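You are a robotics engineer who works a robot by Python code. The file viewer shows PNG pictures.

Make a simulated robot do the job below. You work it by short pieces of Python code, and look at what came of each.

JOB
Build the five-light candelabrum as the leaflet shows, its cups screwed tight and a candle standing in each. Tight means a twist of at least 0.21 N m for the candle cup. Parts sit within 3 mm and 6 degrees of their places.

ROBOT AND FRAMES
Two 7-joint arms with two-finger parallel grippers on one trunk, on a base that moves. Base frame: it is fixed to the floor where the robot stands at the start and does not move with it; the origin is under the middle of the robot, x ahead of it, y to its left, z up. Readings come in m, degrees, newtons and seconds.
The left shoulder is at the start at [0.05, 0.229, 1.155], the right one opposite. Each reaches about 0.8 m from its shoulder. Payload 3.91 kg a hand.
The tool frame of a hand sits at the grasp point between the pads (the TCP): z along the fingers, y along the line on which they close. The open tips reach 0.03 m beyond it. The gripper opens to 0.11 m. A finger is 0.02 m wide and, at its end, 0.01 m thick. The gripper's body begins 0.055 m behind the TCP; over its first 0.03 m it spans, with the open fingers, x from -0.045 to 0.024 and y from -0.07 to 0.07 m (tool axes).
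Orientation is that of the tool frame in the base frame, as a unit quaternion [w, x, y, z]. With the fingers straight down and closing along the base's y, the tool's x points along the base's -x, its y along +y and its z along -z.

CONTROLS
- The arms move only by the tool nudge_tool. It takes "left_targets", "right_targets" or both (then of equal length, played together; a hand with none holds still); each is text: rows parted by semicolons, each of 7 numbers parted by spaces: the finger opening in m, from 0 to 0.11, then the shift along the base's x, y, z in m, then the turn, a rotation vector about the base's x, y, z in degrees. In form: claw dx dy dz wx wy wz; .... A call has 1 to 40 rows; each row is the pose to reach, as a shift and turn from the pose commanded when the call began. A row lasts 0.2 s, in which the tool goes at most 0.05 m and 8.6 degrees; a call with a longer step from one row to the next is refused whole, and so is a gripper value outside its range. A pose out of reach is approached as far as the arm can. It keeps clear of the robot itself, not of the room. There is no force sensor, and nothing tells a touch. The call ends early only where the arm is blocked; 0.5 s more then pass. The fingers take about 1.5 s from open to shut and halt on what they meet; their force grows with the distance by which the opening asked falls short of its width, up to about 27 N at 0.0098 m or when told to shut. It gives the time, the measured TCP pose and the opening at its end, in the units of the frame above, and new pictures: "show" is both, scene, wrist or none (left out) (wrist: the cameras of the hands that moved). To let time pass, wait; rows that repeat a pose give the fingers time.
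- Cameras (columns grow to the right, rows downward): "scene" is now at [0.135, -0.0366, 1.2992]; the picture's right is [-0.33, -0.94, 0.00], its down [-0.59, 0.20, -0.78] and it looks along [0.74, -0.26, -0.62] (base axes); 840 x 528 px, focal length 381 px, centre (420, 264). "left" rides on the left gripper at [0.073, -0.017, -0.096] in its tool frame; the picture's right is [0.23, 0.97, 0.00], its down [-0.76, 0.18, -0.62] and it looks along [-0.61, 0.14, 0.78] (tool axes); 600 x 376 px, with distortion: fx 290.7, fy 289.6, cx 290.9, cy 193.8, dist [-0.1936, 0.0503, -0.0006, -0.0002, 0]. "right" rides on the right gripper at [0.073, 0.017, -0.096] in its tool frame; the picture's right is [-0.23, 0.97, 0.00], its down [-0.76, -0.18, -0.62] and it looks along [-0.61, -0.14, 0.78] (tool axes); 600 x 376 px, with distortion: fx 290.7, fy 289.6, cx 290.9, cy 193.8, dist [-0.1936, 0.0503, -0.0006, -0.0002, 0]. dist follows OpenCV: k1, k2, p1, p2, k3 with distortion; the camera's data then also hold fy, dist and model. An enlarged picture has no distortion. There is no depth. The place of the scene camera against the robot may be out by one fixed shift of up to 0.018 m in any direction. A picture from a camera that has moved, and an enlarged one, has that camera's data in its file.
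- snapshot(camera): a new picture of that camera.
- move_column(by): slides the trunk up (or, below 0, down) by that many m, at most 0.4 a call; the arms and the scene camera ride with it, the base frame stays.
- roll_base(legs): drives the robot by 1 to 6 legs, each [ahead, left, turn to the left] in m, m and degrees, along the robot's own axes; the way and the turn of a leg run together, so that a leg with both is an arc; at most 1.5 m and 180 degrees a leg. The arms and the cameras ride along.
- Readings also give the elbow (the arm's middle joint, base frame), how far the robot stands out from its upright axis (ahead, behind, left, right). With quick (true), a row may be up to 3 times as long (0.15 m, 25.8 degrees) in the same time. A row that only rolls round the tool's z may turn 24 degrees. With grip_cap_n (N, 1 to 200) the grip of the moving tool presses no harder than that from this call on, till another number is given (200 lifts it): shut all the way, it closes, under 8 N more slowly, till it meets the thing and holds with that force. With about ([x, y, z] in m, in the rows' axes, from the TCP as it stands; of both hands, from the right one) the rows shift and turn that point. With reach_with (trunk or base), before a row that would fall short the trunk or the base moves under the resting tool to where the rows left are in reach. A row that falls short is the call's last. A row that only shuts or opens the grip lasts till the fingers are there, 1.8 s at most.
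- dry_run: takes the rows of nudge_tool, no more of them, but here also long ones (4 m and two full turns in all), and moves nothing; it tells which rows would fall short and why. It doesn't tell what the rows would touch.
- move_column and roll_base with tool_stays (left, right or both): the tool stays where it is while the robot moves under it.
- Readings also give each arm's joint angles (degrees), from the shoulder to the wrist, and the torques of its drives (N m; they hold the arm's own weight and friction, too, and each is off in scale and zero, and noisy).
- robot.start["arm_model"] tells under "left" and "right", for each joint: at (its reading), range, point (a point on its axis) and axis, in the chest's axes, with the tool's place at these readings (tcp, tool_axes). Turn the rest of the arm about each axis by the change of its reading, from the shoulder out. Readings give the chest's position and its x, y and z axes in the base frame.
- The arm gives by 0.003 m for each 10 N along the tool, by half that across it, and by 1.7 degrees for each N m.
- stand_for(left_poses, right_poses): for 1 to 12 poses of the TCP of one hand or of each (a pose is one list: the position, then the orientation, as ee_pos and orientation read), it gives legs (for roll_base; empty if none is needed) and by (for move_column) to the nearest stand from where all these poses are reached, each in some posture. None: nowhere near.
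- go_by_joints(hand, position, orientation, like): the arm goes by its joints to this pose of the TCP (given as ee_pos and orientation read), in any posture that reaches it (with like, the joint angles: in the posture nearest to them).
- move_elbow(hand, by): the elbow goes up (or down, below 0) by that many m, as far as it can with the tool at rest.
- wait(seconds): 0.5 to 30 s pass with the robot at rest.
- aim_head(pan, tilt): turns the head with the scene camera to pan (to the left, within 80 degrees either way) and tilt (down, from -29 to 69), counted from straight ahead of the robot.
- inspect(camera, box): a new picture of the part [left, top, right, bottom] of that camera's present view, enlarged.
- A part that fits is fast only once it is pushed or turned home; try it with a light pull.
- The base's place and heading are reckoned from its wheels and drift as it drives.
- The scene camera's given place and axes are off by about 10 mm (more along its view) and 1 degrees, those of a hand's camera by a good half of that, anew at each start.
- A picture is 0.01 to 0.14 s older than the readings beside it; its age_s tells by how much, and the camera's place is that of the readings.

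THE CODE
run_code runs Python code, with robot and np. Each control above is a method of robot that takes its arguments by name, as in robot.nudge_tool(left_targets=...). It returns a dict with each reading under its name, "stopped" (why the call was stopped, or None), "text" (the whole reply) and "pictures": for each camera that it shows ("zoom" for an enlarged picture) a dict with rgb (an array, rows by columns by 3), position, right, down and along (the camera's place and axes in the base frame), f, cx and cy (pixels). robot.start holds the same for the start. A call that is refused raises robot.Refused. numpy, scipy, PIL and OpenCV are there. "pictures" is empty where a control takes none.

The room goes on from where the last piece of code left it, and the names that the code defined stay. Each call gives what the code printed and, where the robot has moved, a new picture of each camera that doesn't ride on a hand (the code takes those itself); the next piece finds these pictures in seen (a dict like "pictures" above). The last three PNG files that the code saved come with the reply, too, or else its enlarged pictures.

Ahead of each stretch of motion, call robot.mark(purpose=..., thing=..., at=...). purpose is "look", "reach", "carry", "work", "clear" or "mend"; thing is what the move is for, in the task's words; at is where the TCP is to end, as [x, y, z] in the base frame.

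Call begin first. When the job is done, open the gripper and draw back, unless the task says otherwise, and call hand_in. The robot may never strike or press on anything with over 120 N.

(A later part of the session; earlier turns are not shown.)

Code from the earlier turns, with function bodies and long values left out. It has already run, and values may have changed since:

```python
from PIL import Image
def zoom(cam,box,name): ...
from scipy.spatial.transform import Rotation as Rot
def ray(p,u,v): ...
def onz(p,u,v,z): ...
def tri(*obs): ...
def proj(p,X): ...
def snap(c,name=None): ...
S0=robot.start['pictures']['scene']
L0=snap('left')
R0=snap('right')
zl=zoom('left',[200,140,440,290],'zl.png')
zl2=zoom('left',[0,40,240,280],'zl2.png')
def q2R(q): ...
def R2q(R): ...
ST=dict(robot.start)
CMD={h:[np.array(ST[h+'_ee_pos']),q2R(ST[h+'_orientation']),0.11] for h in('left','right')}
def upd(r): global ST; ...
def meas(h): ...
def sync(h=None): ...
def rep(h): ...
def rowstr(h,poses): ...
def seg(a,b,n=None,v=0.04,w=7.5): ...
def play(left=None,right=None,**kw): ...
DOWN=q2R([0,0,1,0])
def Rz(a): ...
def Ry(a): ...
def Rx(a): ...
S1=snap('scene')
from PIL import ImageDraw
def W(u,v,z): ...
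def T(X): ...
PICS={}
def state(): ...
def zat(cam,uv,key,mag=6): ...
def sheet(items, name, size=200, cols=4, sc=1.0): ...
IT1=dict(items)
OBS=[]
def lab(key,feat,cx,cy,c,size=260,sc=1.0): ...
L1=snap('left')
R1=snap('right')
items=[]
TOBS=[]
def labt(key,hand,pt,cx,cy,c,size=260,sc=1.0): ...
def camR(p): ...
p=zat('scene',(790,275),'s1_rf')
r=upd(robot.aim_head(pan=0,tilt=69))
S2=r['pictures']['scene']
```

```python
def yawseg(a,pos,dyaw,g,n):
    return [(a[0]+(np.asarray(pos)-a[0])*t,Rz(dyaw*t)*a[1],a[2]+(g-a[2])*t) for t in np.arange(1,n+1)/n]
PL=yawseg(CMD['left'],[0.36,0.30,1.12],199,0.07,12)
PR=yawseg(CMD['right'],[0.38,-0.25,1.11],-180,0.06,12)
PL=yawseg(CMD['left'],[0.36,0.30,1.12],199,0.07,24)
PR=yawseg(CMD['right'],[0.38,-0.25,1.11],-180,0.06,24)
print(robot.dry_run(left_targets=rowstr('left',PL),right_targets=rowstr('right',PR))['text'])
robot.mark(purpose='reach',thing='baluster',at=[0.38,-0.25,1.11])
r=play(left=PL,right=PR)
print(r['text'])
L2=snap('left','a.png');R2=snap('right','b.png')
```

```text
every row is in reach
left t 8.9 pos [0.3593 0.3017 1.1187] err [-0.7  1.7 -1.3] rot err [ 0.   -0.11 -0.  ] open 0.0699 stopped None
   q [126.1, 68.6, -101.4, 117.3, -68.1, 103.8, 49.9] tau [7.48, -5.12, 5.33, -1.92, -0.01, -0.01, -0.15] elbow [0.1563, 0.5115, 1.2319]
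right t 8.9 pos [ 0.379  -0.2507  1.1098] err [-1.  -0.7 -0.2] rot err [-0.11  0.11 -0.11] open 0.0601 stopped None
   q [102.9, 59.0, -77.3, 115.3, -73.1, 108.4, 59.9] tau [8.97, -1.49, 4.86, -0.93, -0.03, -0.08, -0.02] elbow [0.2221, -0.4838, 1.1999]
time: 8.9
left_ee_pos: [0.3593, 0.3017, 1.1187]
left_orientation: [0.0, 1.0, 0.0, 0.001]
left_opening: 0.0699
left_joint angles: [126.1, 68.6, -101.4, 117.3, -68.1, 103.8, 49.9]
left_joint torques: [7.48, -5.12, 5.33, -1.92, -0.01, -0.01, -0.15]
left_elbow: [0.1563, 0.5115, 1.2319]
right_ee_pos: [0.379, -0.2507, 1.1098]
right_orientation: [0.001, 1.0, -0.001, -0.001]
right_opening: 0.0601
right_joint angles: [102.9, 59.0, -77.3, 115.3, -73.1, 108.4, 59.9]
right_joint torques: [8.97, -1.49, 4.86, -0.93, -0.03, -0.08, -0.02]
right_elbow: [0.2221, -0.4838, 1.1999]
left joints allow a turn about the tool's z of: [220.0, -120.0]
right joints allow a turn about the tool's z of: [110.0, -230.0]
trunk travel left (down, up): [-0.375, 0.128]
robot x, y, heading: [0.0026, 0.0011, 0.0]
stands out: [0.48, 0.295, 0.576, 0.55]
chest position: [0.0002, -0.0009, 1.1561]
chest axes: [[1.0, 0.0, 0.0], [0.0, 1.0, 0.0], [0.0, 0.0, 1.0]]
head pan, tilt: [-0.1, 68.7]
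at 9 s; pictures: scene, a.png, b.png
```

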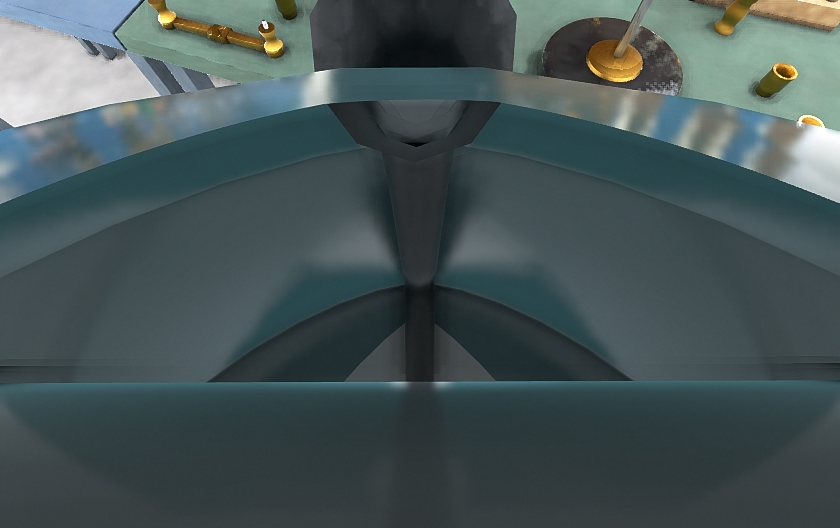

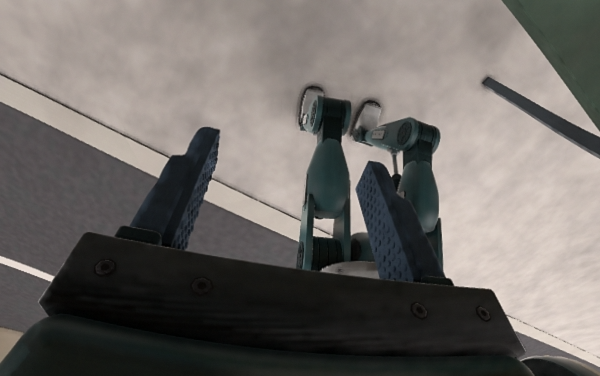

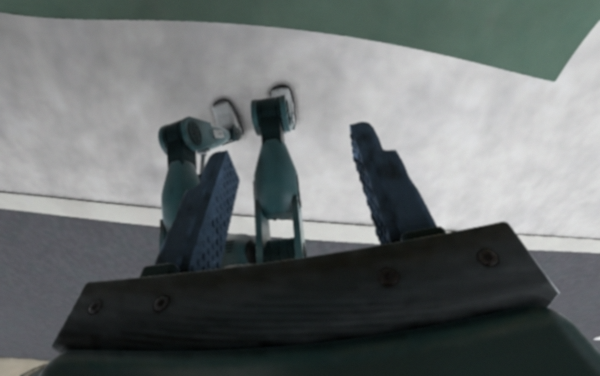

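```python
za=zoom('left',[270,70,470,290],'a.png')
zb=zoom('right',[130,70,330,290],'b.png')
print(tri((L2,334,113),(R2,181,137)))
print(tri((L2,422,140),(R2,181,137)))
print(tri((L2,334,113),(R2,270,110)))
print(tri((L2,313,90),(R2,281,86)),tri((L2,372,102),(R2,222,100)))
```

```text
(array([0.1552, 0.1326, 0.4607]), [0.0006, 0.0006])
(array([0.245 , 0.0023, 0.706 ]), [0.0072, 0.0072])
(array([-0.0871, -0.0314, -0.2066]), [0.0024, 0.0024])
(array([-0.2527, -0.0235, -1.0885]), [0.0105, 0.0105]) (array([0.1919, 0.0065, 0.3631]), [0.0072, 0.0072])
at 9 s; pictures: a.png, b.png
```

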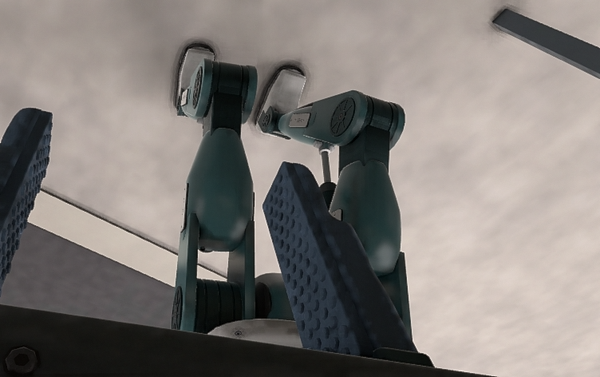

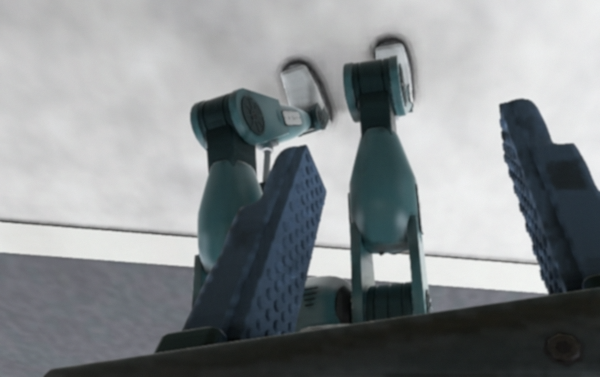

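```python
def ony(p,u,v,y):
    o,d=ray(p,u,v);return o+d*(y-o[1])/d[1]
print('belly',ony(za,262,319,0.0),ony(za,235,322,0.05))
print('R hip axle',ony(zb,388,300,-0.13),ony(za,380,330,-0.13))
print('R thigh top',tri((zb,385,247),(za,378,272)))
print('L thigh top',ony(za,217,250,0.13),ony(za,215,305,0.13))
print('pelvis', tri((za,268,300),(zb,305,300)),ony(za,272,275,0),ony(zb,322,278,0))
def ori(yaw,tilt,roll=0):
    # yaw in table frame (0 = pointing along U), tilt from straight down, camera on top/far side
    return Rz(-19.14+yaw)*Ry(-tilt)*Rz(180)*DOWN*Rz(roll)
def pose(p,R): return [float(x) for x in p]+R2q(R)
print(ori(0,50).as_matrix())
for h,nm,X,R in(('right','bal2',W(.7926,-.239,.86),ori(0,50)),('right','cupB',W(1.036,-.13,.86),ori(0,0)),('right','cupB',W(1.036,-.13,.86),ori(0,25)),('right','pan5',W(.975,-.25,.85),ori(0,0)),('left','cupBL',W(1.02,.19,.86),ori(0,0)),('left','pan3',W(.975,.067,.85),ori(0,0))):
    r=robot.stand_for(**{h+'_poses':[pose(X,R)]});print(nm,r['text'])
```

```text
belly [-0.151   0.      0.7099] [-0.1574  0.05    0.7205]
R hip axle [-0.0187 -0.13    0.7875] [-0.0354 -0.13    0.7956]
R thigh top (array([ 0.0136, -0.132 ,  0.7164]), [0.0024, 0.0024])
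L thigh top [-0.0062  0.13    0.7121] [-0.041   0.13    0.7922]
pelvis (array([-0.069 ,  0.0233,  0.7273]), [0.0088, 0.0088]) [-0.0814  0.      0.6668] [-0.0613  0.      0.6789]
[[ 0.6073 -0.3279  0.7237]
 [-0.2108 -0.9447 -0.2512]
 [ 0.766  -0.     -0.6428]]
bal2 legs: [[0.075, 0.0, 0.0]]
by: 0.0
cupB legs: [[0.225, -0.15, 0.0], [0.0, 0.0, 60.0]]
by: -0.1
cupB legs: [[0.225, -0.15, 0.0], [0.0, 0.0, 60.0]]
by: 0.0
pan5 legs: [[0.15, -0.3, 0.0], [0.0, 0.0, 60.0]]
by: -0.1
cupBL legs: [[0.3, 0.075, 0.0], [0.0, 0.0, -90.0]]
by: -0.1
pan3 legs: [[0.225, -0.075, 0.0], [0.0, 0.0, -90.0]]
by: -0.1
at 9 s; pictures: scene
```

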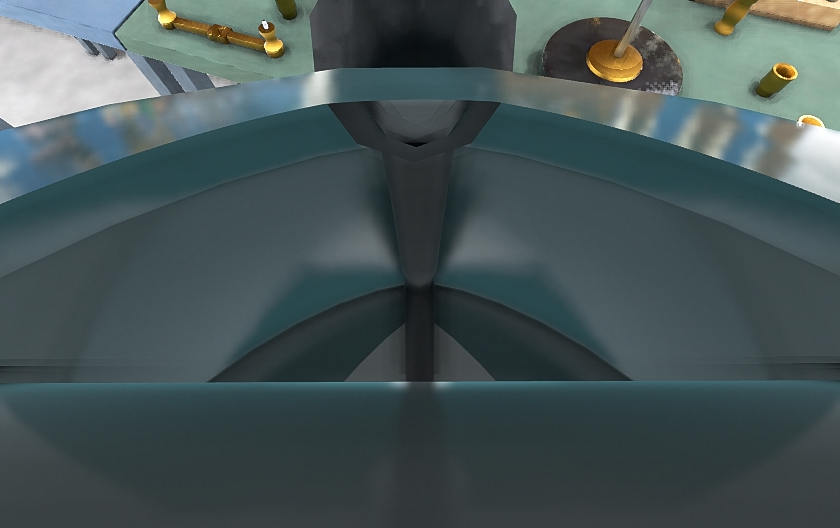

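```python
robot.mark(purpose='reach',thing='baluster',at=[float(x) for x in W(0.58,-0.28,1.11)])
r=upd(robot.aim_head(pan=0,tilt=45))
S3=r['pictures']['scene'];Image.fromarray(S3['rgb']).save('a.png')
print({k:v for k,v in S3.items() if k!='rgb'})
STAND=0
pre=state()
r=upd(robot.roll_base(legs=[[0.193,-0.063,-19.1]]))
print(r['text'])
STAND=1
sync()
S4=r['pictures']['scene']
print({k:v for k,v in S4.items() if k!='rgb'})
L4=snap('left','b.png');R4=snap('right','c.png')
```

```text
{'position': array([ 0.1339, -0.0001,  1.2881]), 'right': array([-0.0016, -1.    ,  0.    ]), 'down': array([-0.708 ,  0.0011, -0.7062]), 'along': array([ 0.7062, -0.0011, -0.708 ]), 'f': 380.9, 'cx': 420.0, 'cy': 264.0, 'age_s': 0.11}
time: 12.1
left_ee_pos: [0.6198, 0.0662, 1.1189]
left_orientation: [-0.001, 0.985, -0.173, 0.001]
left_opening: 0.0699
left_joint angles: [126.1, 68.7, -101.4, 117.3, -68.1, 103.8, 49.9]
left_joint torques: [8.07, -5.4, 5.33, -1.93, -0.01, 0.0, -0.07]
left_elbow: [0.5016, 0.33, 1.2332]
right_ee_pos: [0.4535, -0.4575, 1.1108]
right_orientation: [0.001, 0.985, -0.172, -0.001]
right_opening: 0.0601
right_joint angles: [103.0, 59.0, -77.3, 115.2, -73.0, 108.5, 59.9]
right_joint torques: [9.4, -2.34, 4.75, -1.0, -0.01, -0.08, 0.01]
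right_elbow: [0.2216, -0.6271, 1.1986]
trunk travel left (down, up): [-0.376, 0.127]
robot x, y, heading: [0.1778, -0.0961, -19.6]
stands out: [0.481, 0.295, 0.576, 0.55]
chest position: [0.1813, -0.096, 1.157]
chest axes: [[0.9411, -0.3381, -0.0003], [0.3381, 0.9411, 0.0003], [0.0002, -0.0004, 1.0]]
head pan, tilt: [-0.1, 45.1]
{'position': array([ 0.3068, -0.1406,  1.2881]), 'right': array([-0.3397, -0.9405, -0.0003]), 'down': array([-0.666 ,  0.2408, -0.706 ]), 'along': array([ 0.6641, -0.2396, -0.7082]), 'f': 380.9, 'cx': 420.0, 'cy': 264.0, 'age_s': 0.126}
at 12 s; pictures: scene, a.png, b.png, c.png
```

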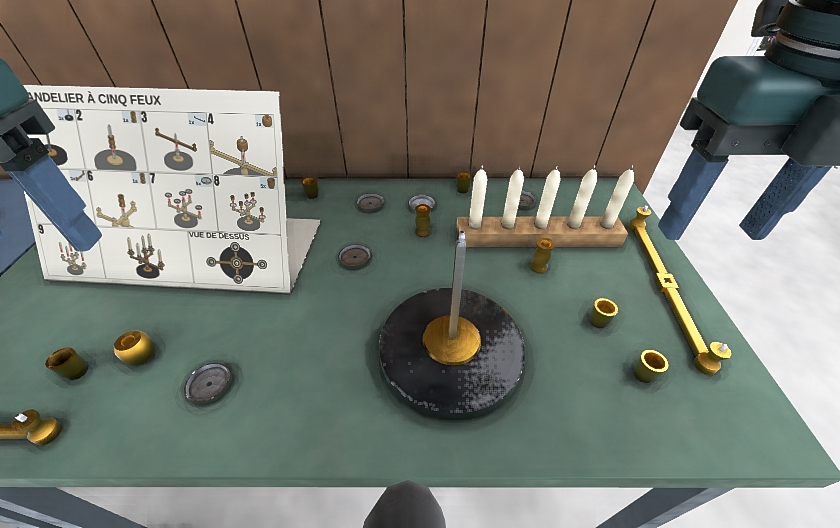

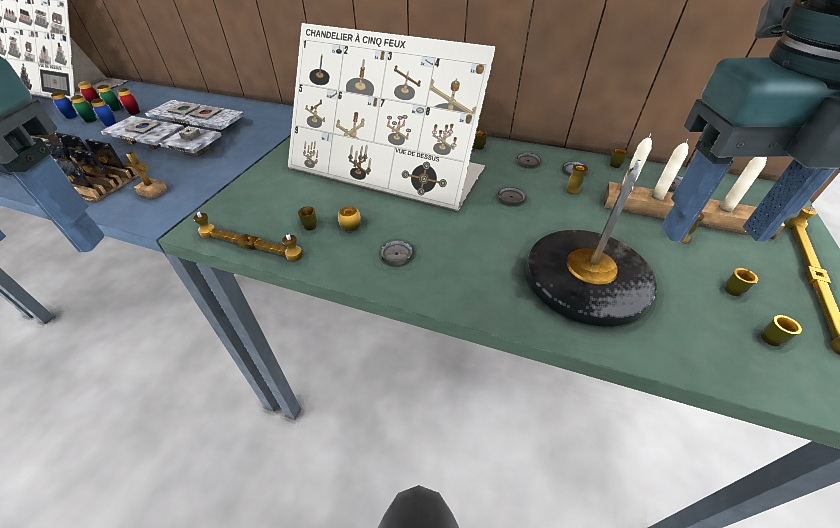

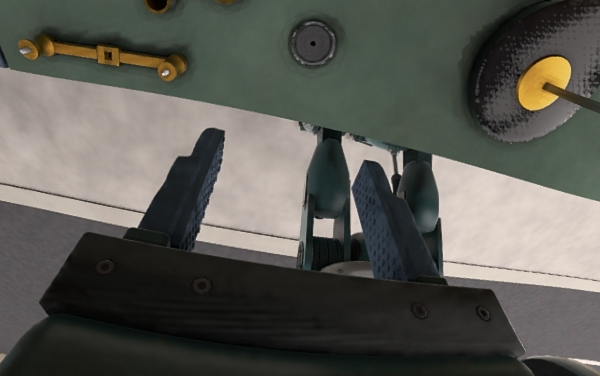

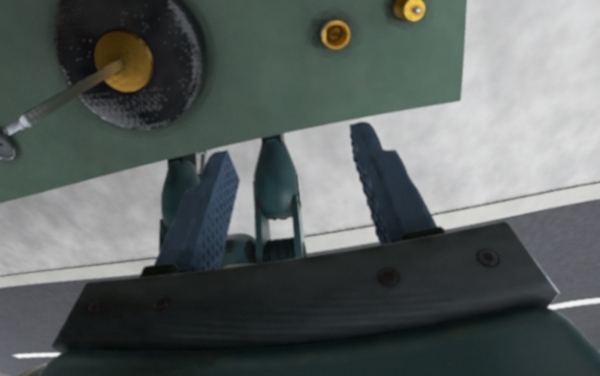

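```python
for k in PICS: PICS[k].setdefault('stand',0)
_zat=zat
def zat(cam,uv,key,mag=6):
    p=_zat(cam,uv,key,mag);p['stand']=STAND;return p
def addpic(key,p,cam,st,stand):
    p=dict(p);p['cam']=cam;p['st']=st;p['stand']=stand;PICS[key]=p
st0={k:v for k,v in robot.start.items() if k not in('pictures','text','arm_model')}
addpic('l0_a',zl,'left',st0,0);addpic('l0_b',zl2,'left',st0,0)
OBS+= [('l0_a','panF',227.5,122.5),('l0_a','ball',319.5,251),('l0_a','cupL',413.5,266.5),('l0_b','stem',22,278.5)]
H0=dict(panF=.823,pan2=.823,pan3=.823,pan5=.823,pan4r=.83,cupL=.857,cupBL=.857,cupB=.857,cupR1=.857,cupR2=.857,bal1=.877,bal2=.877,ball=.857,stem=1.04,hubS=.835,hubL=.835,sS1=.865,sS2=.865,sL1=.865,sL2=.865)
PT={}
for k,f,u,v in OBS:
    if k.startswith('s1_'): PT[f]=onz(PICS[k],u,v,H0[f])
def crops(cam,pre,feats,name,size=260,cols=4,mag=6,full=None,sc=1.0):
    P=snap(cam);items=[]
    Wd,Hd=(840,528) if cam=='scene' else (600,376)
    for f in feats:
        X=PT[f] if isinstance(f,str) else f[1];fn=f if isinstance(f,str) else f[0]
        P['cam']=cam;P['stand']=STAND;P['st']=state()
        uv=proj(cor(P),X)
        if not(0<=uv[0]<Wd and 0<=uv[1]<Hd): print('out',fn,uv);continue
        p=zat(cam,uv,pre+fn,mag);c=proj(cor(p),X);items.append((pre+fn,c));IT1[pre+fn]=c
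    if name: sheet(items,name,size=size,cols=cols,sc=sc)
    return items
def cor(p): return p
crops('scene','s4_',['panF','pan2','pan3','pan4r','pan5','cupL','cupBL','cupB','cupR1','cupR2','bal1','bal2','ball','stem','hubL','sS2'],'a.png')
i1=crops('scene','s4_',['sL1','sL2'],None)
i2=crops('left','l4_',['panF','hubS','sS1','sS2'],None)
i3=crops('right','r4_',['cupR2','sL1','stem'],None)
sheet(i1+i2+i3,'b.png',size=260,cols=4)
```

```text
at 12 s; pictures: a.png, b.png
```

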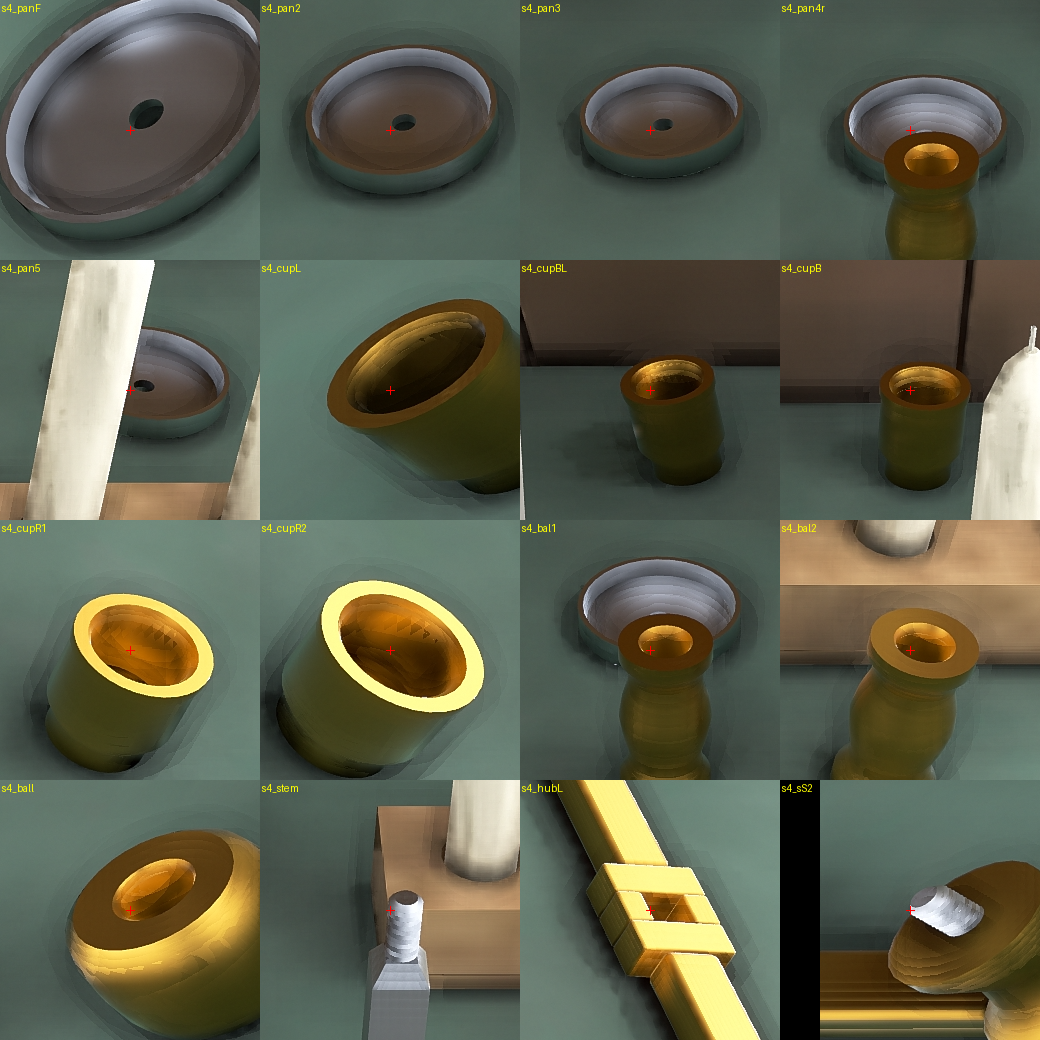

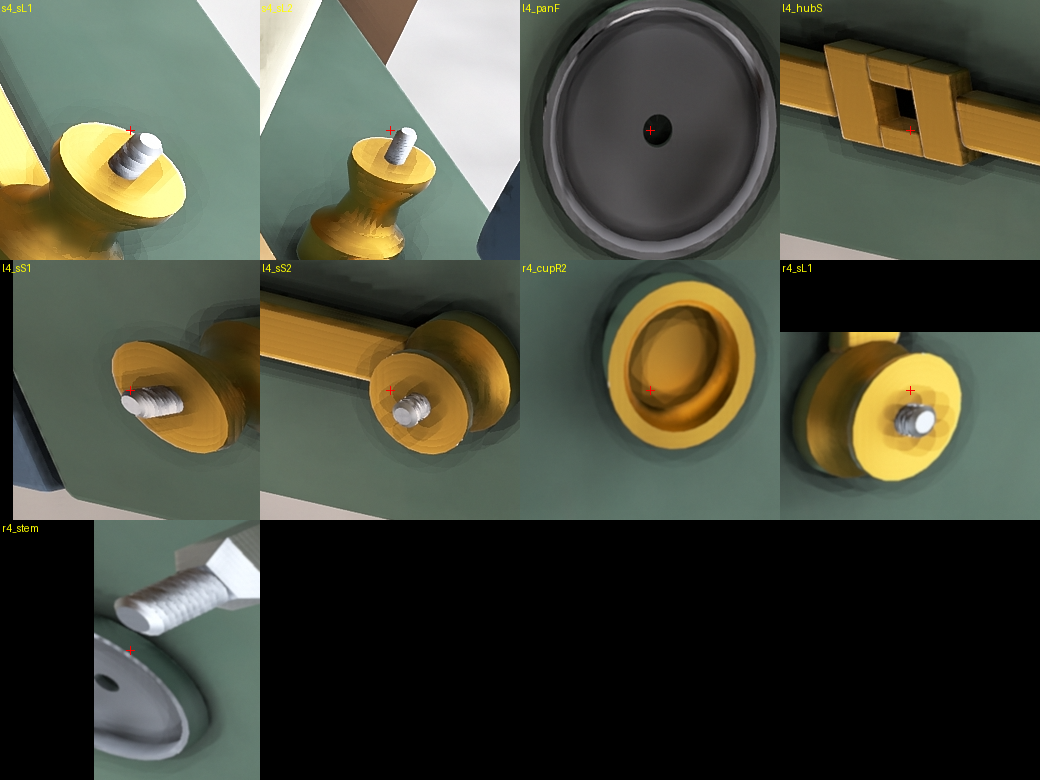

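```python
def labs(d,size=260,sc=1.0):
    S=int(size*sc)
    for k,(a,b) in d.items():
        key,f=(k,k.split('_',1)[1]) if isinstance(k,str) else k
        lab(key,f,a%S,b%S,IT1[key],size,sc)
labs({'s4_panF':(146,114),'s4_pan2':(404,122),'s4_pan3':(662,124),'s4_pan4r':(925.5,122),'s4_pan5':(144,385.5),'s4_cupL':(415.5,363.5),'s4_cupBL':(668,379.5),'s4_cupB':(924.5,385.5),'s4_cupR1':(144,645.5),'s4_cupR2':(402.5,646),'s4_bal1':(665,641.5),'s4_bal2':(925,642.5),'s4_ball':(154.5,889.5),'s4_stem':(405,898),'s4_hubL':(666.5,908),'s4_sS2':(924,895),
's4_sL1':(150,141),'s4_sL2':(408,132),'l4_panF':(657.5,130),'l4_hubS':(894.5,103),'l4_sS1':(130,403),'l4_sS2':(402,417),'r4_cupR2':(681.5,365),'r4_sL1':(925,422),'r4_stem':(131,616),('r4_stem','panF'):(106,683)})
from scipy.optimize import least_squares
# nominal mounts
def mountR(s):
    al=np.array([-0.607,0.1408*s,0.782]);al/=np.linalg.norm(al)
    rt=np.array([0.2262*s,0.974,0.0]);rt-=al*(rt@al);rt/=np.linalg.norm(rt)
    return np.stack([rt,np.cross(al,rt),al],1)
MR={'left':mountR(1),'right':mountR(-1)};MP={'left':np.array([0.073,-0.017,-0.096]),'right':np.array([0.073,0.017,-0.096])}
acc={'left':[],'right':[]}
for h,p,st in(('left',L0,st0),('left',L1,PICS['l1_ball']['st']),('right',R0,st0),('left',L2,pre),('right',R2,pre),('left',L4,ST),('right',R4,ST)):
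    Rt=q2R(st[h+'_orientation']);o=Rt.inv().apply(p['position']-np.array(st[h+'_ee_pos']))
    print(h,o,Rot.from_matrix(Rt.inv().as_matrix()@camR(p)@MR[h].T).as_rotvec(degrees=True))
def orth(M):
    u,s,vt=np.linalg.svd(M);return u@vt
def toolpose(p,h):
    R=orth(camR(p))@MR[h].T
    return np.array(p['position'])-R@MP[h],R
def grp(p): return (p['cam'],p['st']['time'])
CAL=dict(scene=np.zeros(9),left=np.zeros(6),right=np.zeros(6));SERR={0:np.zeros(3)};GERR={}
def chestR(p): return np.array(p['st']['chest axes']).T
def corpose(p,cal,se=None,ge=None):
    R=orth(camR(p));o=np.array(p['position'],float);c=cal[p['cam']]
    o=o+R@c[:3]
    if p['cam']=='scene': o=o+chestR(p)@c[6:9]
    R=R@Rot.from_rotvec(c[3:6]).as_matrix()
    if ge is not None: o=o+ge[:3];R=Rot.from_rotvec(ge[3:]).as_matrix()@R
    if se is not None:
        Q=Rot.from_rotvec([0,0,se[2]]).as_matrix();c0=np.array([0.57,-0.28,0])
        o=Q@(o-c0)+c0+np.array([se[0],se[1],0]);R=Q@R
    return o,R
def withpose(p,o,R):
    q=dict(p);q['position']=o;q['right'],q['down'],q['along']=R[:,0],R[:,1],R[:,2];return q
def cor(p):  # corrected, in the frame of the picture's own stand
    return withpose(p,*corpose(p,CAL))
SAME=[['panF','pan2','pan3','pan5'],['cupL','cupBL','cupB','cupR1','cupR2'],['bal1','bal2'],['hubS','hubL'],['sS1','sS2','sL1','sL2']]
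REF=1
def BA(verbose=True,gs=0.0004,ga=0.05):
    global CAL,SERR,GERR
    feats=sorted({o[1] for o in OBS});groups=sorted({grp(PICS[o[0]]) for o in OBS}|{grp(PICS[o[0]]) for o in TOBS})
    stands=sorted({PICS[o[0]]['stand'] for o in OBS}-{REF})
    x0=np.concatenate([CAL['scene'],CAL['left'],CAL['right'],np.zeros(3)]+[SERR.get(s,np.zeros(3)) for s in stands]+[GERR.get(g,np.zeros(6)) for g in groups]+[PT[f] for f in feats])
    def unpack(x):
        cal=dict(scene=x[:9],left=x[9:15],right=x[15:21]);tip=x[21:24];i=24
        se={s:x[i+3*j:i+3*j+3] for j,s in enumerate(stands)};se[REF]=np.zeros(3);i+=3*len(stands)
        ge={g:x[i+6*j:i+6*j+6] for j,g in enumerate(groups)};i+=6*len(groups)
        pt={f:x[i+3*j:i+3*j+3] for j,f in enumerate(feats)}
        return cal,tip,se,ge,pt
    def res(x,det=False):
        cal,tip,se,ge,pt=unpack(x);r=[];cache={};D=[]
        for k,f,u,v in OBS:
            p=PICS[k];g=grp(p)
            if g not in cache: cache[g]=corpose(p,cal,se[p['stand']],ge[g])
            o,R=cache[g];c=R.T@(pt[f]-o)
            e=np.array([p['cx']+p['f']*c[0]/c[2]-u,p['cy']+p['f']*c[1]/c[2]-v]);r.append(e/max(1.5,0.00015*p['f']/c[2]));D.append((k,f,e*c[2]/p['f']*1000))
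        for k,h,tp,u,v in TOBS:
            p=PICS[k];tp=tp+tip*np.sign(tp)
            if p['cam']==h:
                o,R=corpose(p,cal);a,B=toolpose(p,h);sg=0.0003
            else:
                o,R=corpose(p,cal,None,ge[grp(p)]);a,B=p['tool'][h];sg=0.0007
            c=R.T@(a+B@tp-o)
            e=np.array([p['cx']+p['f']*c[0]/c[2]-u,p['cy']+p['f']*c[1]/c[2]-v])*c[2]/p['f'];r.append(e/sg);D.append((k,'tool',e*1000))
        r+=[cal['scene'][:3]/0.007,cal['scene'][3:6]/np.radians(0.7),cal['scene'][6:]/0.008,tip/0.0005]
        for h in('left','right'): r+=[cal[h][:3]/0.004,cal[h][3:]/np.radians(0.5)]
        for s in stands: r.append(se[s]/[0.01,0.01,0.02])
        for g in groups: r+=[ge[g][:3]/gs,ge[g][3:]/np.radians(ga)]
        for S in SAME:
            zs=np.array([pt[f][2] for f in S if f in pt])
            if len(zs)>1: r.append((zs-zs.mean())/0.0002)
        for f in feats:
            if f in H0: r.append([(pt[f][2]-H0[f])/0.03])
        return D if det else np.concatenate(r)
    s=least_squares(res,x0,x_scale=0.001,loss='soft_l1',f_scale=2.0)
    CAL,tip,SERR,GERR,pt=unpack(s.x);PT.update(pt)
    cov=np.linalg.inv(s.jac.T@s.jac);sd=unpack(np.sqrt(np.diag(cov)))
    print('cost',2*s.cost,'n',len(s.fun)-len(s.x),'tip',tip*1000)
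    for h in CAL: print(h,CAL[h][:3]*1000,np.degrees(CAL[h][3:6]),CAL[h][6:]*1000,'sd',sd[0][h][:3]*1000,np.degrees(sd[0][h][3:6]))
    print('stand',{s:(v[:2]*1000,np.degrees(v[2])) for s,v in SERR.items()})
    if verbose:
        for g in groups: print(g,GERR[g][:3]*1000,np.degrees(GERR[g][3:]))
        for f in feats: print(f,PT[f],'uvz',T(PT[f]),'sd',sd[4][f]*1000)
    print('worst',[(k,f,np.round(e,1)) for k,f,e in sorted(res(s.x,True),key=lambda d:-np.linalg.norm(d[2]))[:8]])
PICS['s1_rf']['tool']={'right':toolpose(R1,'right')}
BA()
```

```text
left [ 0.0738 -0.0166 -0.0957] [-0.0191  0.0537 -0.0705]
left [ 0.0732 -0.0183 -0.0951] [ 0.0274 -0.0649  0.0873]
right [ 0.072   0.0179 -0.097 ] [-0.0649 -0.0202  0.0343]
left [ 0.0735 -0.0163 -0.0946] [ 0.099   0.0393 -0.1861]
right [ 0.0734  0.0162 -0.0955] [0.1265 0.0423 0.0207]
left [ 0.0732 -0.0181 -0.0955] [ 0.0461  0.0042 -0.2218]
right [ 0.0727  0.0175 -0.0953] [ 0.1758 -0.0053  0.1153]
cost 22.355273488285256 n 105 tip [-0.2311  0.1277 -0.012 ]
scene [ 0.1885  0.7761 -1.626 ] [ 0.2361 -0.1851  0.0851] [-1.4581 -2.512   1.5054] sd [3.5493 4.3352 4.1641] [0.1329 0.0902 0.0543]
left [-0.8213 -3.1131 -1.7045] [ 0.1149  0.0715 -0.1806] [] sd [0.4496 0.5885 0.9391] [0.1233 0.119  0.1058]
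right [-0.343  -0.367   0.3804] [-0.1579 -0.0057 -0.0778] [] sd [0.2942 0.6219 0.9196] [0.1385 0.0639 0.0686]
stand {0: (array([-2.1643, -1.8595]), np.float64(-0.3343476958284652)), 1: (array([0., 0.]), np.float64(0.0))}
('left', 0.0) [0.2344 0.0847 0.0988] [ 0.007  -0.0271  0.0081]
('left', 1.9) [-0.0996 -0.0634 -0.1539] [-0.0006  0.0259 -0.0044]
('left', 12.1) [-0.0083 -0.0677  0.1097] [-0.0024  0.0043 -0.0003]
('right', 1.9) [ 0.0537 -0.1461  0.0367] [-0.0178 -0.0012  0.0138]
('right', 12.1) [0.0734 0.1418 0.1084] [ 0.0007  0.004  -0.0129]
('scene', 1.9) [0.0307 0.0802 0.2361] [-0.0004 -0.0046 -0.0052]
('scene', 12.1) [-0.0616 -0.0695 -0.2319] [0.0016 0.003  0.0056]
bal1 [ 0.8279 -0.3345  0.8747] uvz [ 0.8918 -0.0445  0.8747] sd [3.0721 1.3433 2.3402]
bal2 [ 0.6707 -0.4909  0.8747] uvz [ 0.7945 -0.2438  0.8747] sd [2.2632 2.033  2.3374]
ball [0.7113 0.1318 0.8555] uvz [0.6288 0.3578 0.8555] sd [0.9091 0.7562 1.1869]
cupB [ 0.9311 -0.4647  0.8554] uvz [ 1.032  -0.1337  0.8554] sd [1.9769 1.1261 1.0495]
cupBL [ 1.0224 -0.1551  0.8554] uvz [1.0167 0.1887 0.8554] sd [2.0887 0.8663 1.0501]
cupL [0.7111 0.2101 0.8554] uvz [0.6029 0.4317 0.8554] sd [0.8776 0.8017 1.0408]
cupR1 [ 0.5389 -0.5119  0.8554] uvz [ 0.6769 -0.3069  0.8554] sd [0.8105 0.7498 1.0418]
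cupR2 [ 0.4453 -0.5123  0.8553] uvz [ 0.5886 -0.3379  0.8553] sd [0.7164 0.6733 1.0227]
hubL [ 0.5638 -0.6628  0.8312] uvz [ 0.75   -0.4413  0.8312] sd [1.0255 1.085  1.2178]
hubS [0.6609 0.3109 0.8312] uvz [0.5224 0.5104 0.8312] sd [0.9084 0.9475 1.2007]
pan2 [ 0.8013 -0.1965  0.8226] uvz [0.8214 0.0771 0.8226] sd [1.1586 0.7045 1.1323]
pan3 [ 0.9492 -0.2633  0.8226] uvz [0.9831 0.0625 0.8226] sd [1.8019 0.8526 1.1329]
pan4r [ 0.9095 -0.3623  0.8265] uvz [ 0.978  -0.0441  0.8265] sd [5.6754 2.2736 4.0573]
pan5 [ 0.8497 -0.5632  0.8226] uvz [ 0.9874 -0.2535  0.8226] sd [1.6797 1.2441 1.1326]
panF [0.6294 0.0393 0.8226] uvz [0.5817 0.2435 0.8226] sd [0.6664 0.6114 1.0974]
sL1 [ 0.4273 -0.6011  0.8706] uvz [ 0.6008 -0.4277  0.8706] sd [0.7592 0.7774 1.0138]
sL2 [ 0.6989 -0.7244  0.8706] uvz [ 0.8978 -0.4552  0.8706] sd [1.3456 1.4954 1.0298]
sS1 [0.6922 0.4001 0.8705] uvz [0.5227 0.605  0.8705] sd [0.9781 1.0913 1.0268]
sS2 [0.6283 0.2218 0.8706] uvz [0.5208 0.4156 0.8706] sd [0.7688 0.7236 1.0054]
stem [ 0.5678 -0.2819  1.0404] uvz [ 0.6289 -0.0801  1.0404] sd [0.5873 0.5944 0.8691]
worst [('l0_b', 'stem', array([0.4, 0.6])), ('l0_a', 'ball', array([-0.2,  0.6])), ('l0_a', 'panF', array([-0.1,  0.6])), ('s1_hubL', 'hubL', array([0.6, 0.2])), ('s1_pan3', 'pan3', array([-0.5,  0.2])), ('s1_rf', 'tool', array([ 0. , -0.5])), ('s1_rf', 'tool', array([-0.1, -0.5])), ('s1_cupL', 'cupL', array([-0.4, -0.2]))]
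at 12 s; pictures: none, as the robot has not moved
```

```python
def look(cam,X,key,mag=6):
    P=snap(cam);P['cam']=cam;P['st']=state()
    p=zat(cam,proj(cor(P),X),key,mag);return cor(p)
def circ(c,r,n=72,R=None):
    a=np.linspace(0,2*np.pi,n+1);L=np.stack([r*np.cos(a),r*np.sin(a),0*a],1)
    if R is not None: L=L@R.T
    return np.asarray(c)+L
def draw(p,curves,name=None,sc=1,crop=None):
    im=Image.fromarray(p['rgb']);off=np.zeros(2)
    if crop is not None: im=im.crop(crop);off=np.array(crop[:2])
    if sc!=1: im=im.resize((int(im.width*sc),int(im.height*sc)),Image.LANCZOS)
    d=ImageDraw.Draw(im);cols=[(255,0,0),(0,255,255),(255,0,255),(0,255,0),(0,100,255),(255,255,255)]
    for i,C in enumerate(curves):
        uv=(proj(p,np.atleast_2d(C))-off)*sc
        if len(uv)==1:
            x,y=uv[0];d.line([(x-5,y),(x+5,y)],fill=cols[i%6]);d.line([(x,y-5),(x,y+5)],fill=cols[i%6])
        else:
            for j,q in enumerate(uv): d.ellipse([q[0]-.7,q[1]-.7,q[0]+.7,q[1]+.7],fill=cols[i%6])
    if name: im.save(name)
    return im
def at(X,z): return np.array([X[0],X[1],z])
def poly(pts,n=12):
    pts=list(pts)+[pts[0]];return np.concatenate([np.linspace(a,b,n) for a,b in zip(pts[:-1],pts[1:])])
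def square(c,s,yaw,s2=None):
    R=Rz(-19.14+yaw).as_matrix();s2=s2 or s
    return poly([np.asarray(c)+R@np.array([a*s/2,b*s2/2,0]) for a,b in((1,1),(1,-1),(-1,-1),(-1,1))],6)
S=PT['stem']
p1=look('scene',at(S,0.86),'m1',3.5)
draw(p1,[circ(at(S,0.82),0.1),circ(at(S,0.84),0.1),circ(at(S,0.846),0.038),square(at(S,0.85),0.01,0)],'a.png')
p2=look('scene',at(S,1.02),'m2',6)
draw(p2,[circ(at(S,1.0404),0.002,16),circ(at(S,1.028),0.003,16),square(at(S,1.022),0.01,0)],'b.png',sc=2.5,crop=(270,140,570,400))
p3=look('left',at(S,0.87),'m3',3)
draw(p3,[circ(at(S,0.82),0.1),circ(at(S,0.84),0.1),circ(at(S,0.846),0.038),square(at(S,0.85),0.01,0)],'c.png',sc=1.5)
```

```text
at 12 s; pictures: a.png, b.png, c.png
```

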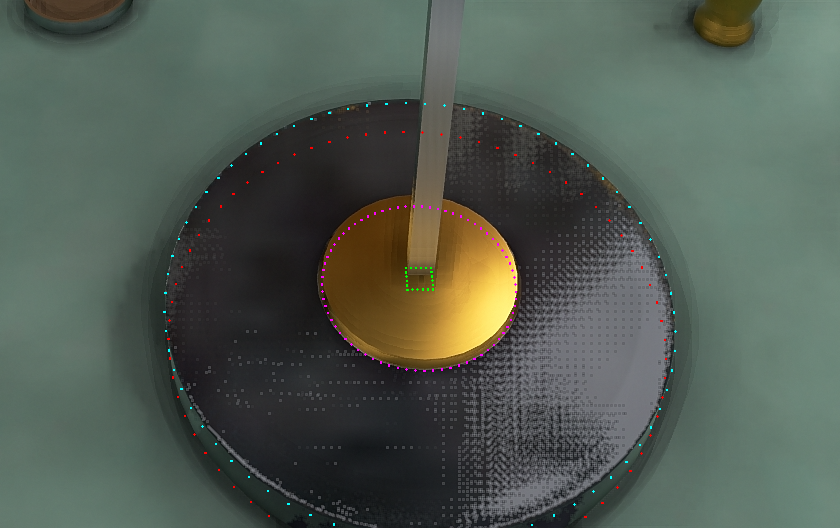

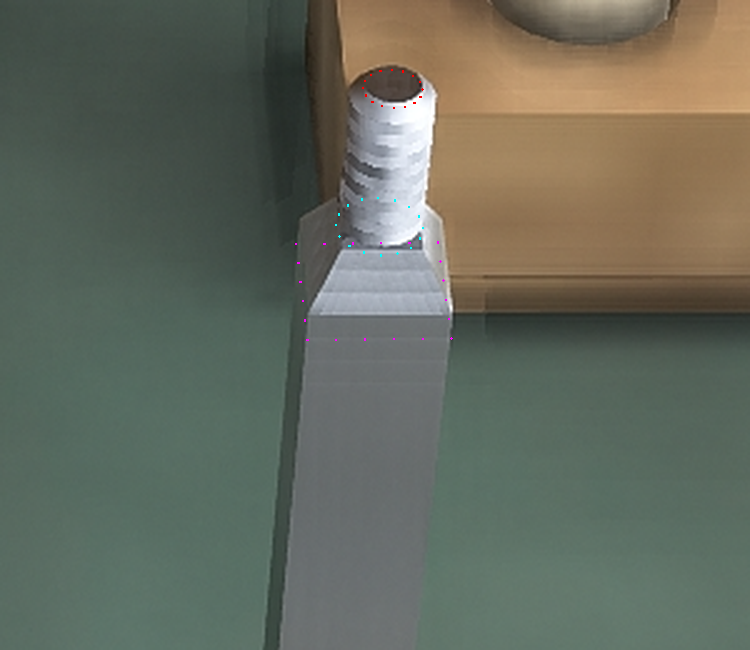

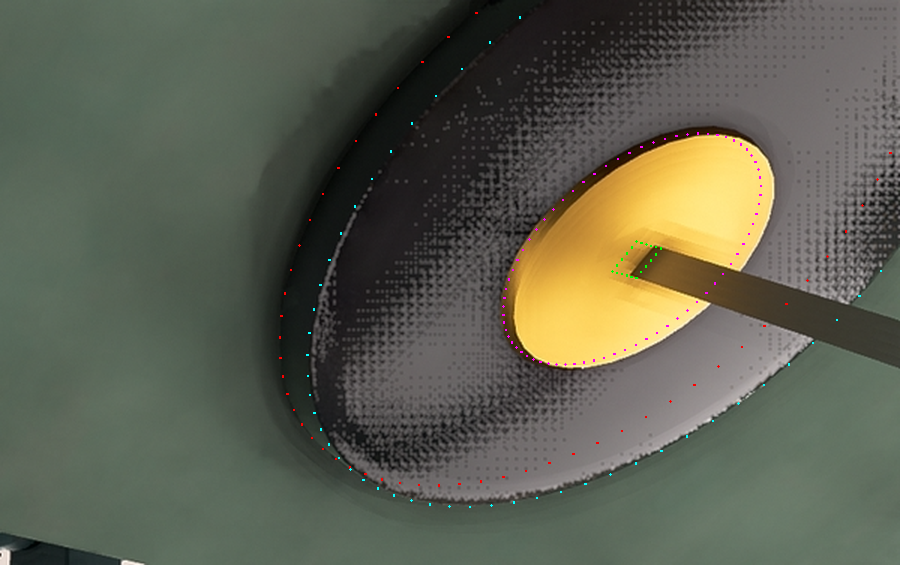

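```python
def tile(ims,name,cols=3):
    w=max(i.width for i in ims);h=max(i.height for i in ims);rows=(len(ims)+cols-1)//cols
    o=Image.new('RGB',(w*cols,h*rows))
    for i,m in enumerate(ims): o.paste(m,((i%cols)*w,(i//cols)*h))
    o.save(name)
def view(cam,X,curves,key='tmp',mag=6,half=150,out=450):
    p=look(cam,X,key,mag);c=proj(p,X);x0,y0=int(c[0]-half),int(c[1]-half)
    PICS[key]['crop']=(x0,y0,out/(2*half))
    return draw(p,curves,None,sc=out/(2*half),crop=(x0,y0,x0+2*half,y0+2*half))
B=PT['bal2'];Hh=PT['hubL'];C=PT['cupR2'];Pn=PT['panF'];Bl=PT['ball'];K=PT['sL1']
yL=np.degrees(np.arctan2(*(T(PT['sL2']-PT['sL1'])[[1,0]])));print('long yaw',yL,np.linalg.norm(PT['sL2']-PT['sL1']),'short',np.linalg.norm(PT['sS2']-PT['sS1']),np.degrees(np.arctan2(*(T(PT['sS1']-PT['sS2'])[[1,0]]))))
ims=[view('scene',at(B,.85),[circ(B,0.014,36),circ(B,0.008,24),circ(at(B,.82),0.014,36),circ(at(B,.8475),0.014,36)]),
view('scene',Hh,[square(Hh,0.032,yL,0.024),square(Hh,0.011,yL),square(at(Hh,.82),0.032,yL,0.024)]),
view('scene',at(Bl,.84),[circ(Bl,0.016,36),circ(Bl,0.008,24),circ(at(Bl,.8375),0.021,36)]),
view('scene',at(C,.84),[circ(C,0.016,36),circ(C,0.0125,24),circ(at(C,.82),0.012,36),circ(at(C,.831),0.0155,36)]),
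view('scene',Pn,[circ(at(Pn,.829),0.029,48),circ(Pn,0.0035,12),circ(at(Pn,.82),0.029,48)],half=180),
view('scene',at(K,.845),[circ(at(K,.859),0.0135,36),circ(K,0.002,12),circ(at(K,.82),0.014,36),circ(at(K,.833),0.017,36)])]
tile(ims,'a.png')
```

```text
long yaw -5.2785645596809285 0.29822568533246957 short 0.18941773091302844 89.40617195472846
at 12 s; pictures: a.png
```

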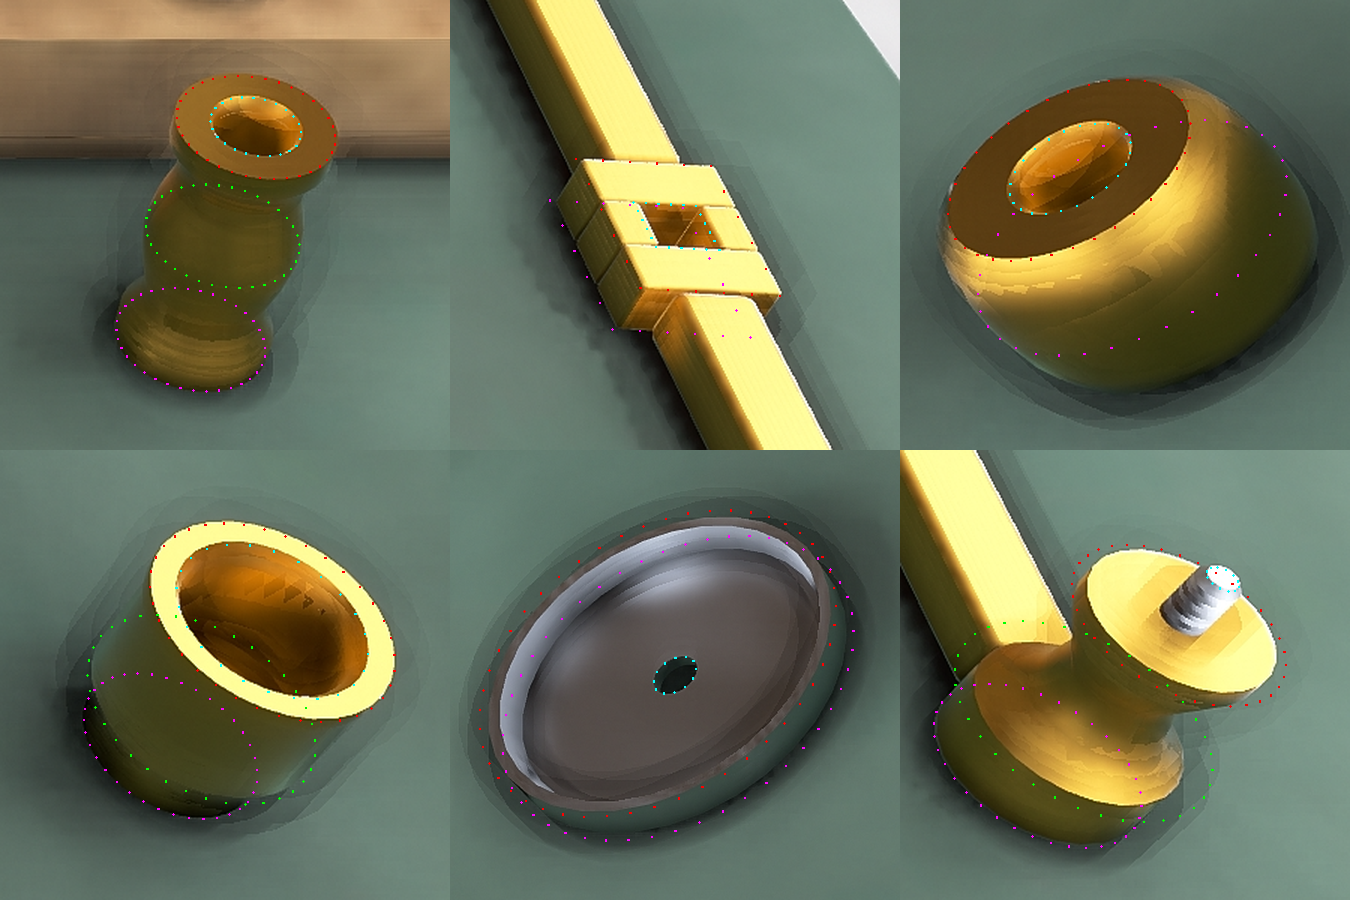

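```python
AM=robot.start['arm_model']
def fk(h,q,full=False):
    m=AM[h];R=np.eye(3);t=np.zeros(3);pts=[];axs=[]
    for i in range(7):
        a=np.array(m['axis'][i]);p=np.array(m['point'][i]);pts.append(R@p+t);axs.append(R@a)
        Q=Rot.from_rotvec(a/np.linalg.norm(a)*np.radians(q[i]-m['at'][i])).as_matrix()
        t=t+R@(p-Q@p);R=R@Q
    out=(R@np.array(m['tcp'])+t,R@np.array(m['tool_axes']).T)
    return out+(np.array(pts),np.array(axs)) if full else out
def chest(): return np.array(ST['chest position']),orth(np.array(ST['chest axes']).T)
def chest_at(u,v,yaw=0,z=1.156): return W(u,v,z),Rz(-19.14+yaw).as_matrix()
def ik(h,p,R,q0=None,ch=None,w=0.002):
    c,Rc=ch or chest();pl=Rc.T@(np.asarray(p)-c);Rl=Rc.T@R.as_matrix()
    rg=np.array(AM[h]['range']);q0=np.clip(np.array(q0 if q0 is not None else ST[h+'_joint angles'],float),rg[:,0]+.6,rg[:,1]-.6)
    def f(q):
        a,B=fk(h,q);return np.concatenate([(a-pl)*100,Rot.from_matrix(B@Rl.T).as_rotvec()*30,(q-q0)*w])
    s=least_squares(f,q0,bounds=(rg[:,0]+.5,rg[:,1]-.5));e=f(s.x)
    el=Rc@fk(h,s.x,True)[2][3]+c
    return np.round(s.x),round(float(np.linalg.norm(e[:3])*10),1),round(float(np.degrees(np.linalg.norm(e[3:6])/30)),1),np.round(T(el),3)
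def actual(h):
    p=snap(h);a,B=toolpose(p,h);return a,Rot.from_matrix(B)
def resync(h):
    CMD[h][0],CMD[h][1]=actual(h)
def rep(h):
    p,R=actual(h)
    print(h,'t',ST['time'],'uvz',T(p),'err uvz',np.round(T(p-CMD[h][0])*1000,1),'rot err',np.round(T((R*CMD[h][1].inv()).as_rotvec(degrees=True)),2),'open',ST[h+'_opening'],'stopped',ST['stopped'])
    print('   q',ST[h+'_joint angles'],'tau',ST[h+'_joint torques'],'elbow',T(ST[h+'_elbow']))
def path(start,wps,v=0.045,w=8.0,blend=0.04,end=0.012,beg=0.02,wroll=None):
    """smooth rows through waypoints (pos,R,grip); corners rounded; eased at both ends"""
    pts=[tuple(start)]+[tuple(x) for x in wps];D=[]
    for a,b in zip(pts[:-1],pts[1:]):
        L=max(np.linalg.norm(np.asarray(b[0])-a[0]),np.degrees((b[1]*a[1].inv()).magnitude())/w*v,1e-4)
        D+=seg(a,b,n=max(1,int(round(L/0.001))))
    D=[pts[0]]+D;N=len(D)
    P=np.array([d[0] for d in D]);G=np.array([d[2] for d in D]);Q=np.array([d[1].as_quat() for d in D])
    for i in range(1,N):
        if Q[i]@Q[i-1]<0: Q[i]=-Q[i]
    k=int(blend/0.001);P2=P.copy();Q2=Q.copy()
    if len(wps)>1 and k>0:
        for i in range(N):
            m=min(k,i,N-1-i)
            if m>0:
                ww=1-np.abs(np.arange(-m,m+1))/(m+1);ww/=ww.sum();P2[i]=ww@P[i-m:i+m+1];Q2[i]=ww@Q[i-m:i+m+1]
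    L=(N-1)*0.001;steps=[];s=0
    while s<L-1e-6:
        st=min(v,beg+0.7*s,end+0.42*max(L-s-end,0));steps.append(st);s+=st
    ss=np.cumsum(steps)/s*(N-1)
    return [(P2[int(round(x))],Rot.from_quat(Q2[int(round(x))]),float(G[int(round(x))])) for x in ss]
def tcp(gp,R,zg): return np.asarray(gp)-R.apply([0,0,zg])
def dry(h,P): return robot.dry_run(**{h+'_targets':rowstr(h,P)})['text']
resync('left');resync('right')
print(T(CMD['left'][0]),T(CMD['right'][0]),T(ST['chest position']))
q=None
for nm,X,R in(('pick',at(PT['bal2'],.859),ori(0,50)),('over',at(S,1.09),ori(50,50)),('seat',at(S,.899),ori(50,50)),('over',at(S,1.09),ori(70,50)),('seat',at(S,.899),ori(70,50)),('pickL',at(Hh,.83),ori(-5,40)),('overL',at(S,1.06),ori(90,40)),('seatL',at(S,.925),ori(90,40))):
    r=ik('right',tcp(X,R,0.015),R,q);q=r[0];print(nm,r)
```

```text
[0.5641 0.2667 1.1184] [ 0.5782 -0.2835  1.1101] [ 0.2028 -0.0312  1.157 ]
pick (array([  67.,   46.,  -90.,  100., -159.,   55.,   78.]), 0.0, 0.0, array([ 0.459, -0.473,  1.068]))
over (array([  89.,   50.,  -74.,  131., -108.,   59.,   36.]), 0.0, 0.0, array([ 0.463, -0.487,  1.158]))
seat (array([  61.,   50.,  -85.,  126., -144.,   44.,   39.]), 0.0, 0.0, array([ 0.437, -0.486,  1.053]))
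over (array([ 77.,  49., -62., 122., -88.,  60.,   0.]), 0.0, 0.0, array([ 0.461, -0.485,  1.117]))
seat (array([  55.,   50.,  -74.,  118., -107.,   40.,  -10.]), 0.0, 0.0, array([ 0.426, -0.489,  1.04 ]))
pickL (array([  44.,   67.,  -62.,   96., -137.,   44.,   46.]), 0.0, 0.0, array([ 0.35 , -0.54 ,  1.064]))
overL (array([ 68.,  37., -51., 109., -82.,  83., -24.]), 0.0, 0.0, array([ 0.492, -0.438,  1.074]))
seatL (array([ 53.,  40., -58., 108., -93.,  70., -34.]), 0.0, 0.0, array([ 0.455, -0.448,  1.016]))
at 12 s; pictures: none, as the robot has not moved
```

```python
Rg=ori(0,50);ZG=0.015
G=tcp(at(PT['bal2'],.859),Rg,ZG)
preg=G-Rg.apply([0,0,0.04])
P=path(CMD['right'],[(preg,Rg,0.06)])
print(len(P),dry('right',P))
robot.mark(purpose='reach',thing='baluster',at=list(map(float,G)))
r=play(right=P)
it=crops('right','r5_',['bal2','pan5','cupR1','hubL'],'a.png')
snap('right','b.png');
```

```text
9 every row is in reach
right t 14.4 uvz [ 0.7534 -0.244   0.8952] err uvz [ 1.  -0.2  0.9] rot err [-0.16  0.01 -0.  ] open 0.0601 stopped None
   q [70.0, 50.5, -92.0, 109.3, -158.5, 59.7, 79.6] tau [10.82, 1.21, 5.57, 1.62, -0.75, -0.3, -0.02] elbow [ 0.448  -0.4892  1.0856]
out pan5 [278.2334 -36.0014]
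out hubL [601.9972 162.0591]
at 14 s; pictures: scene, a.png, b.png
```

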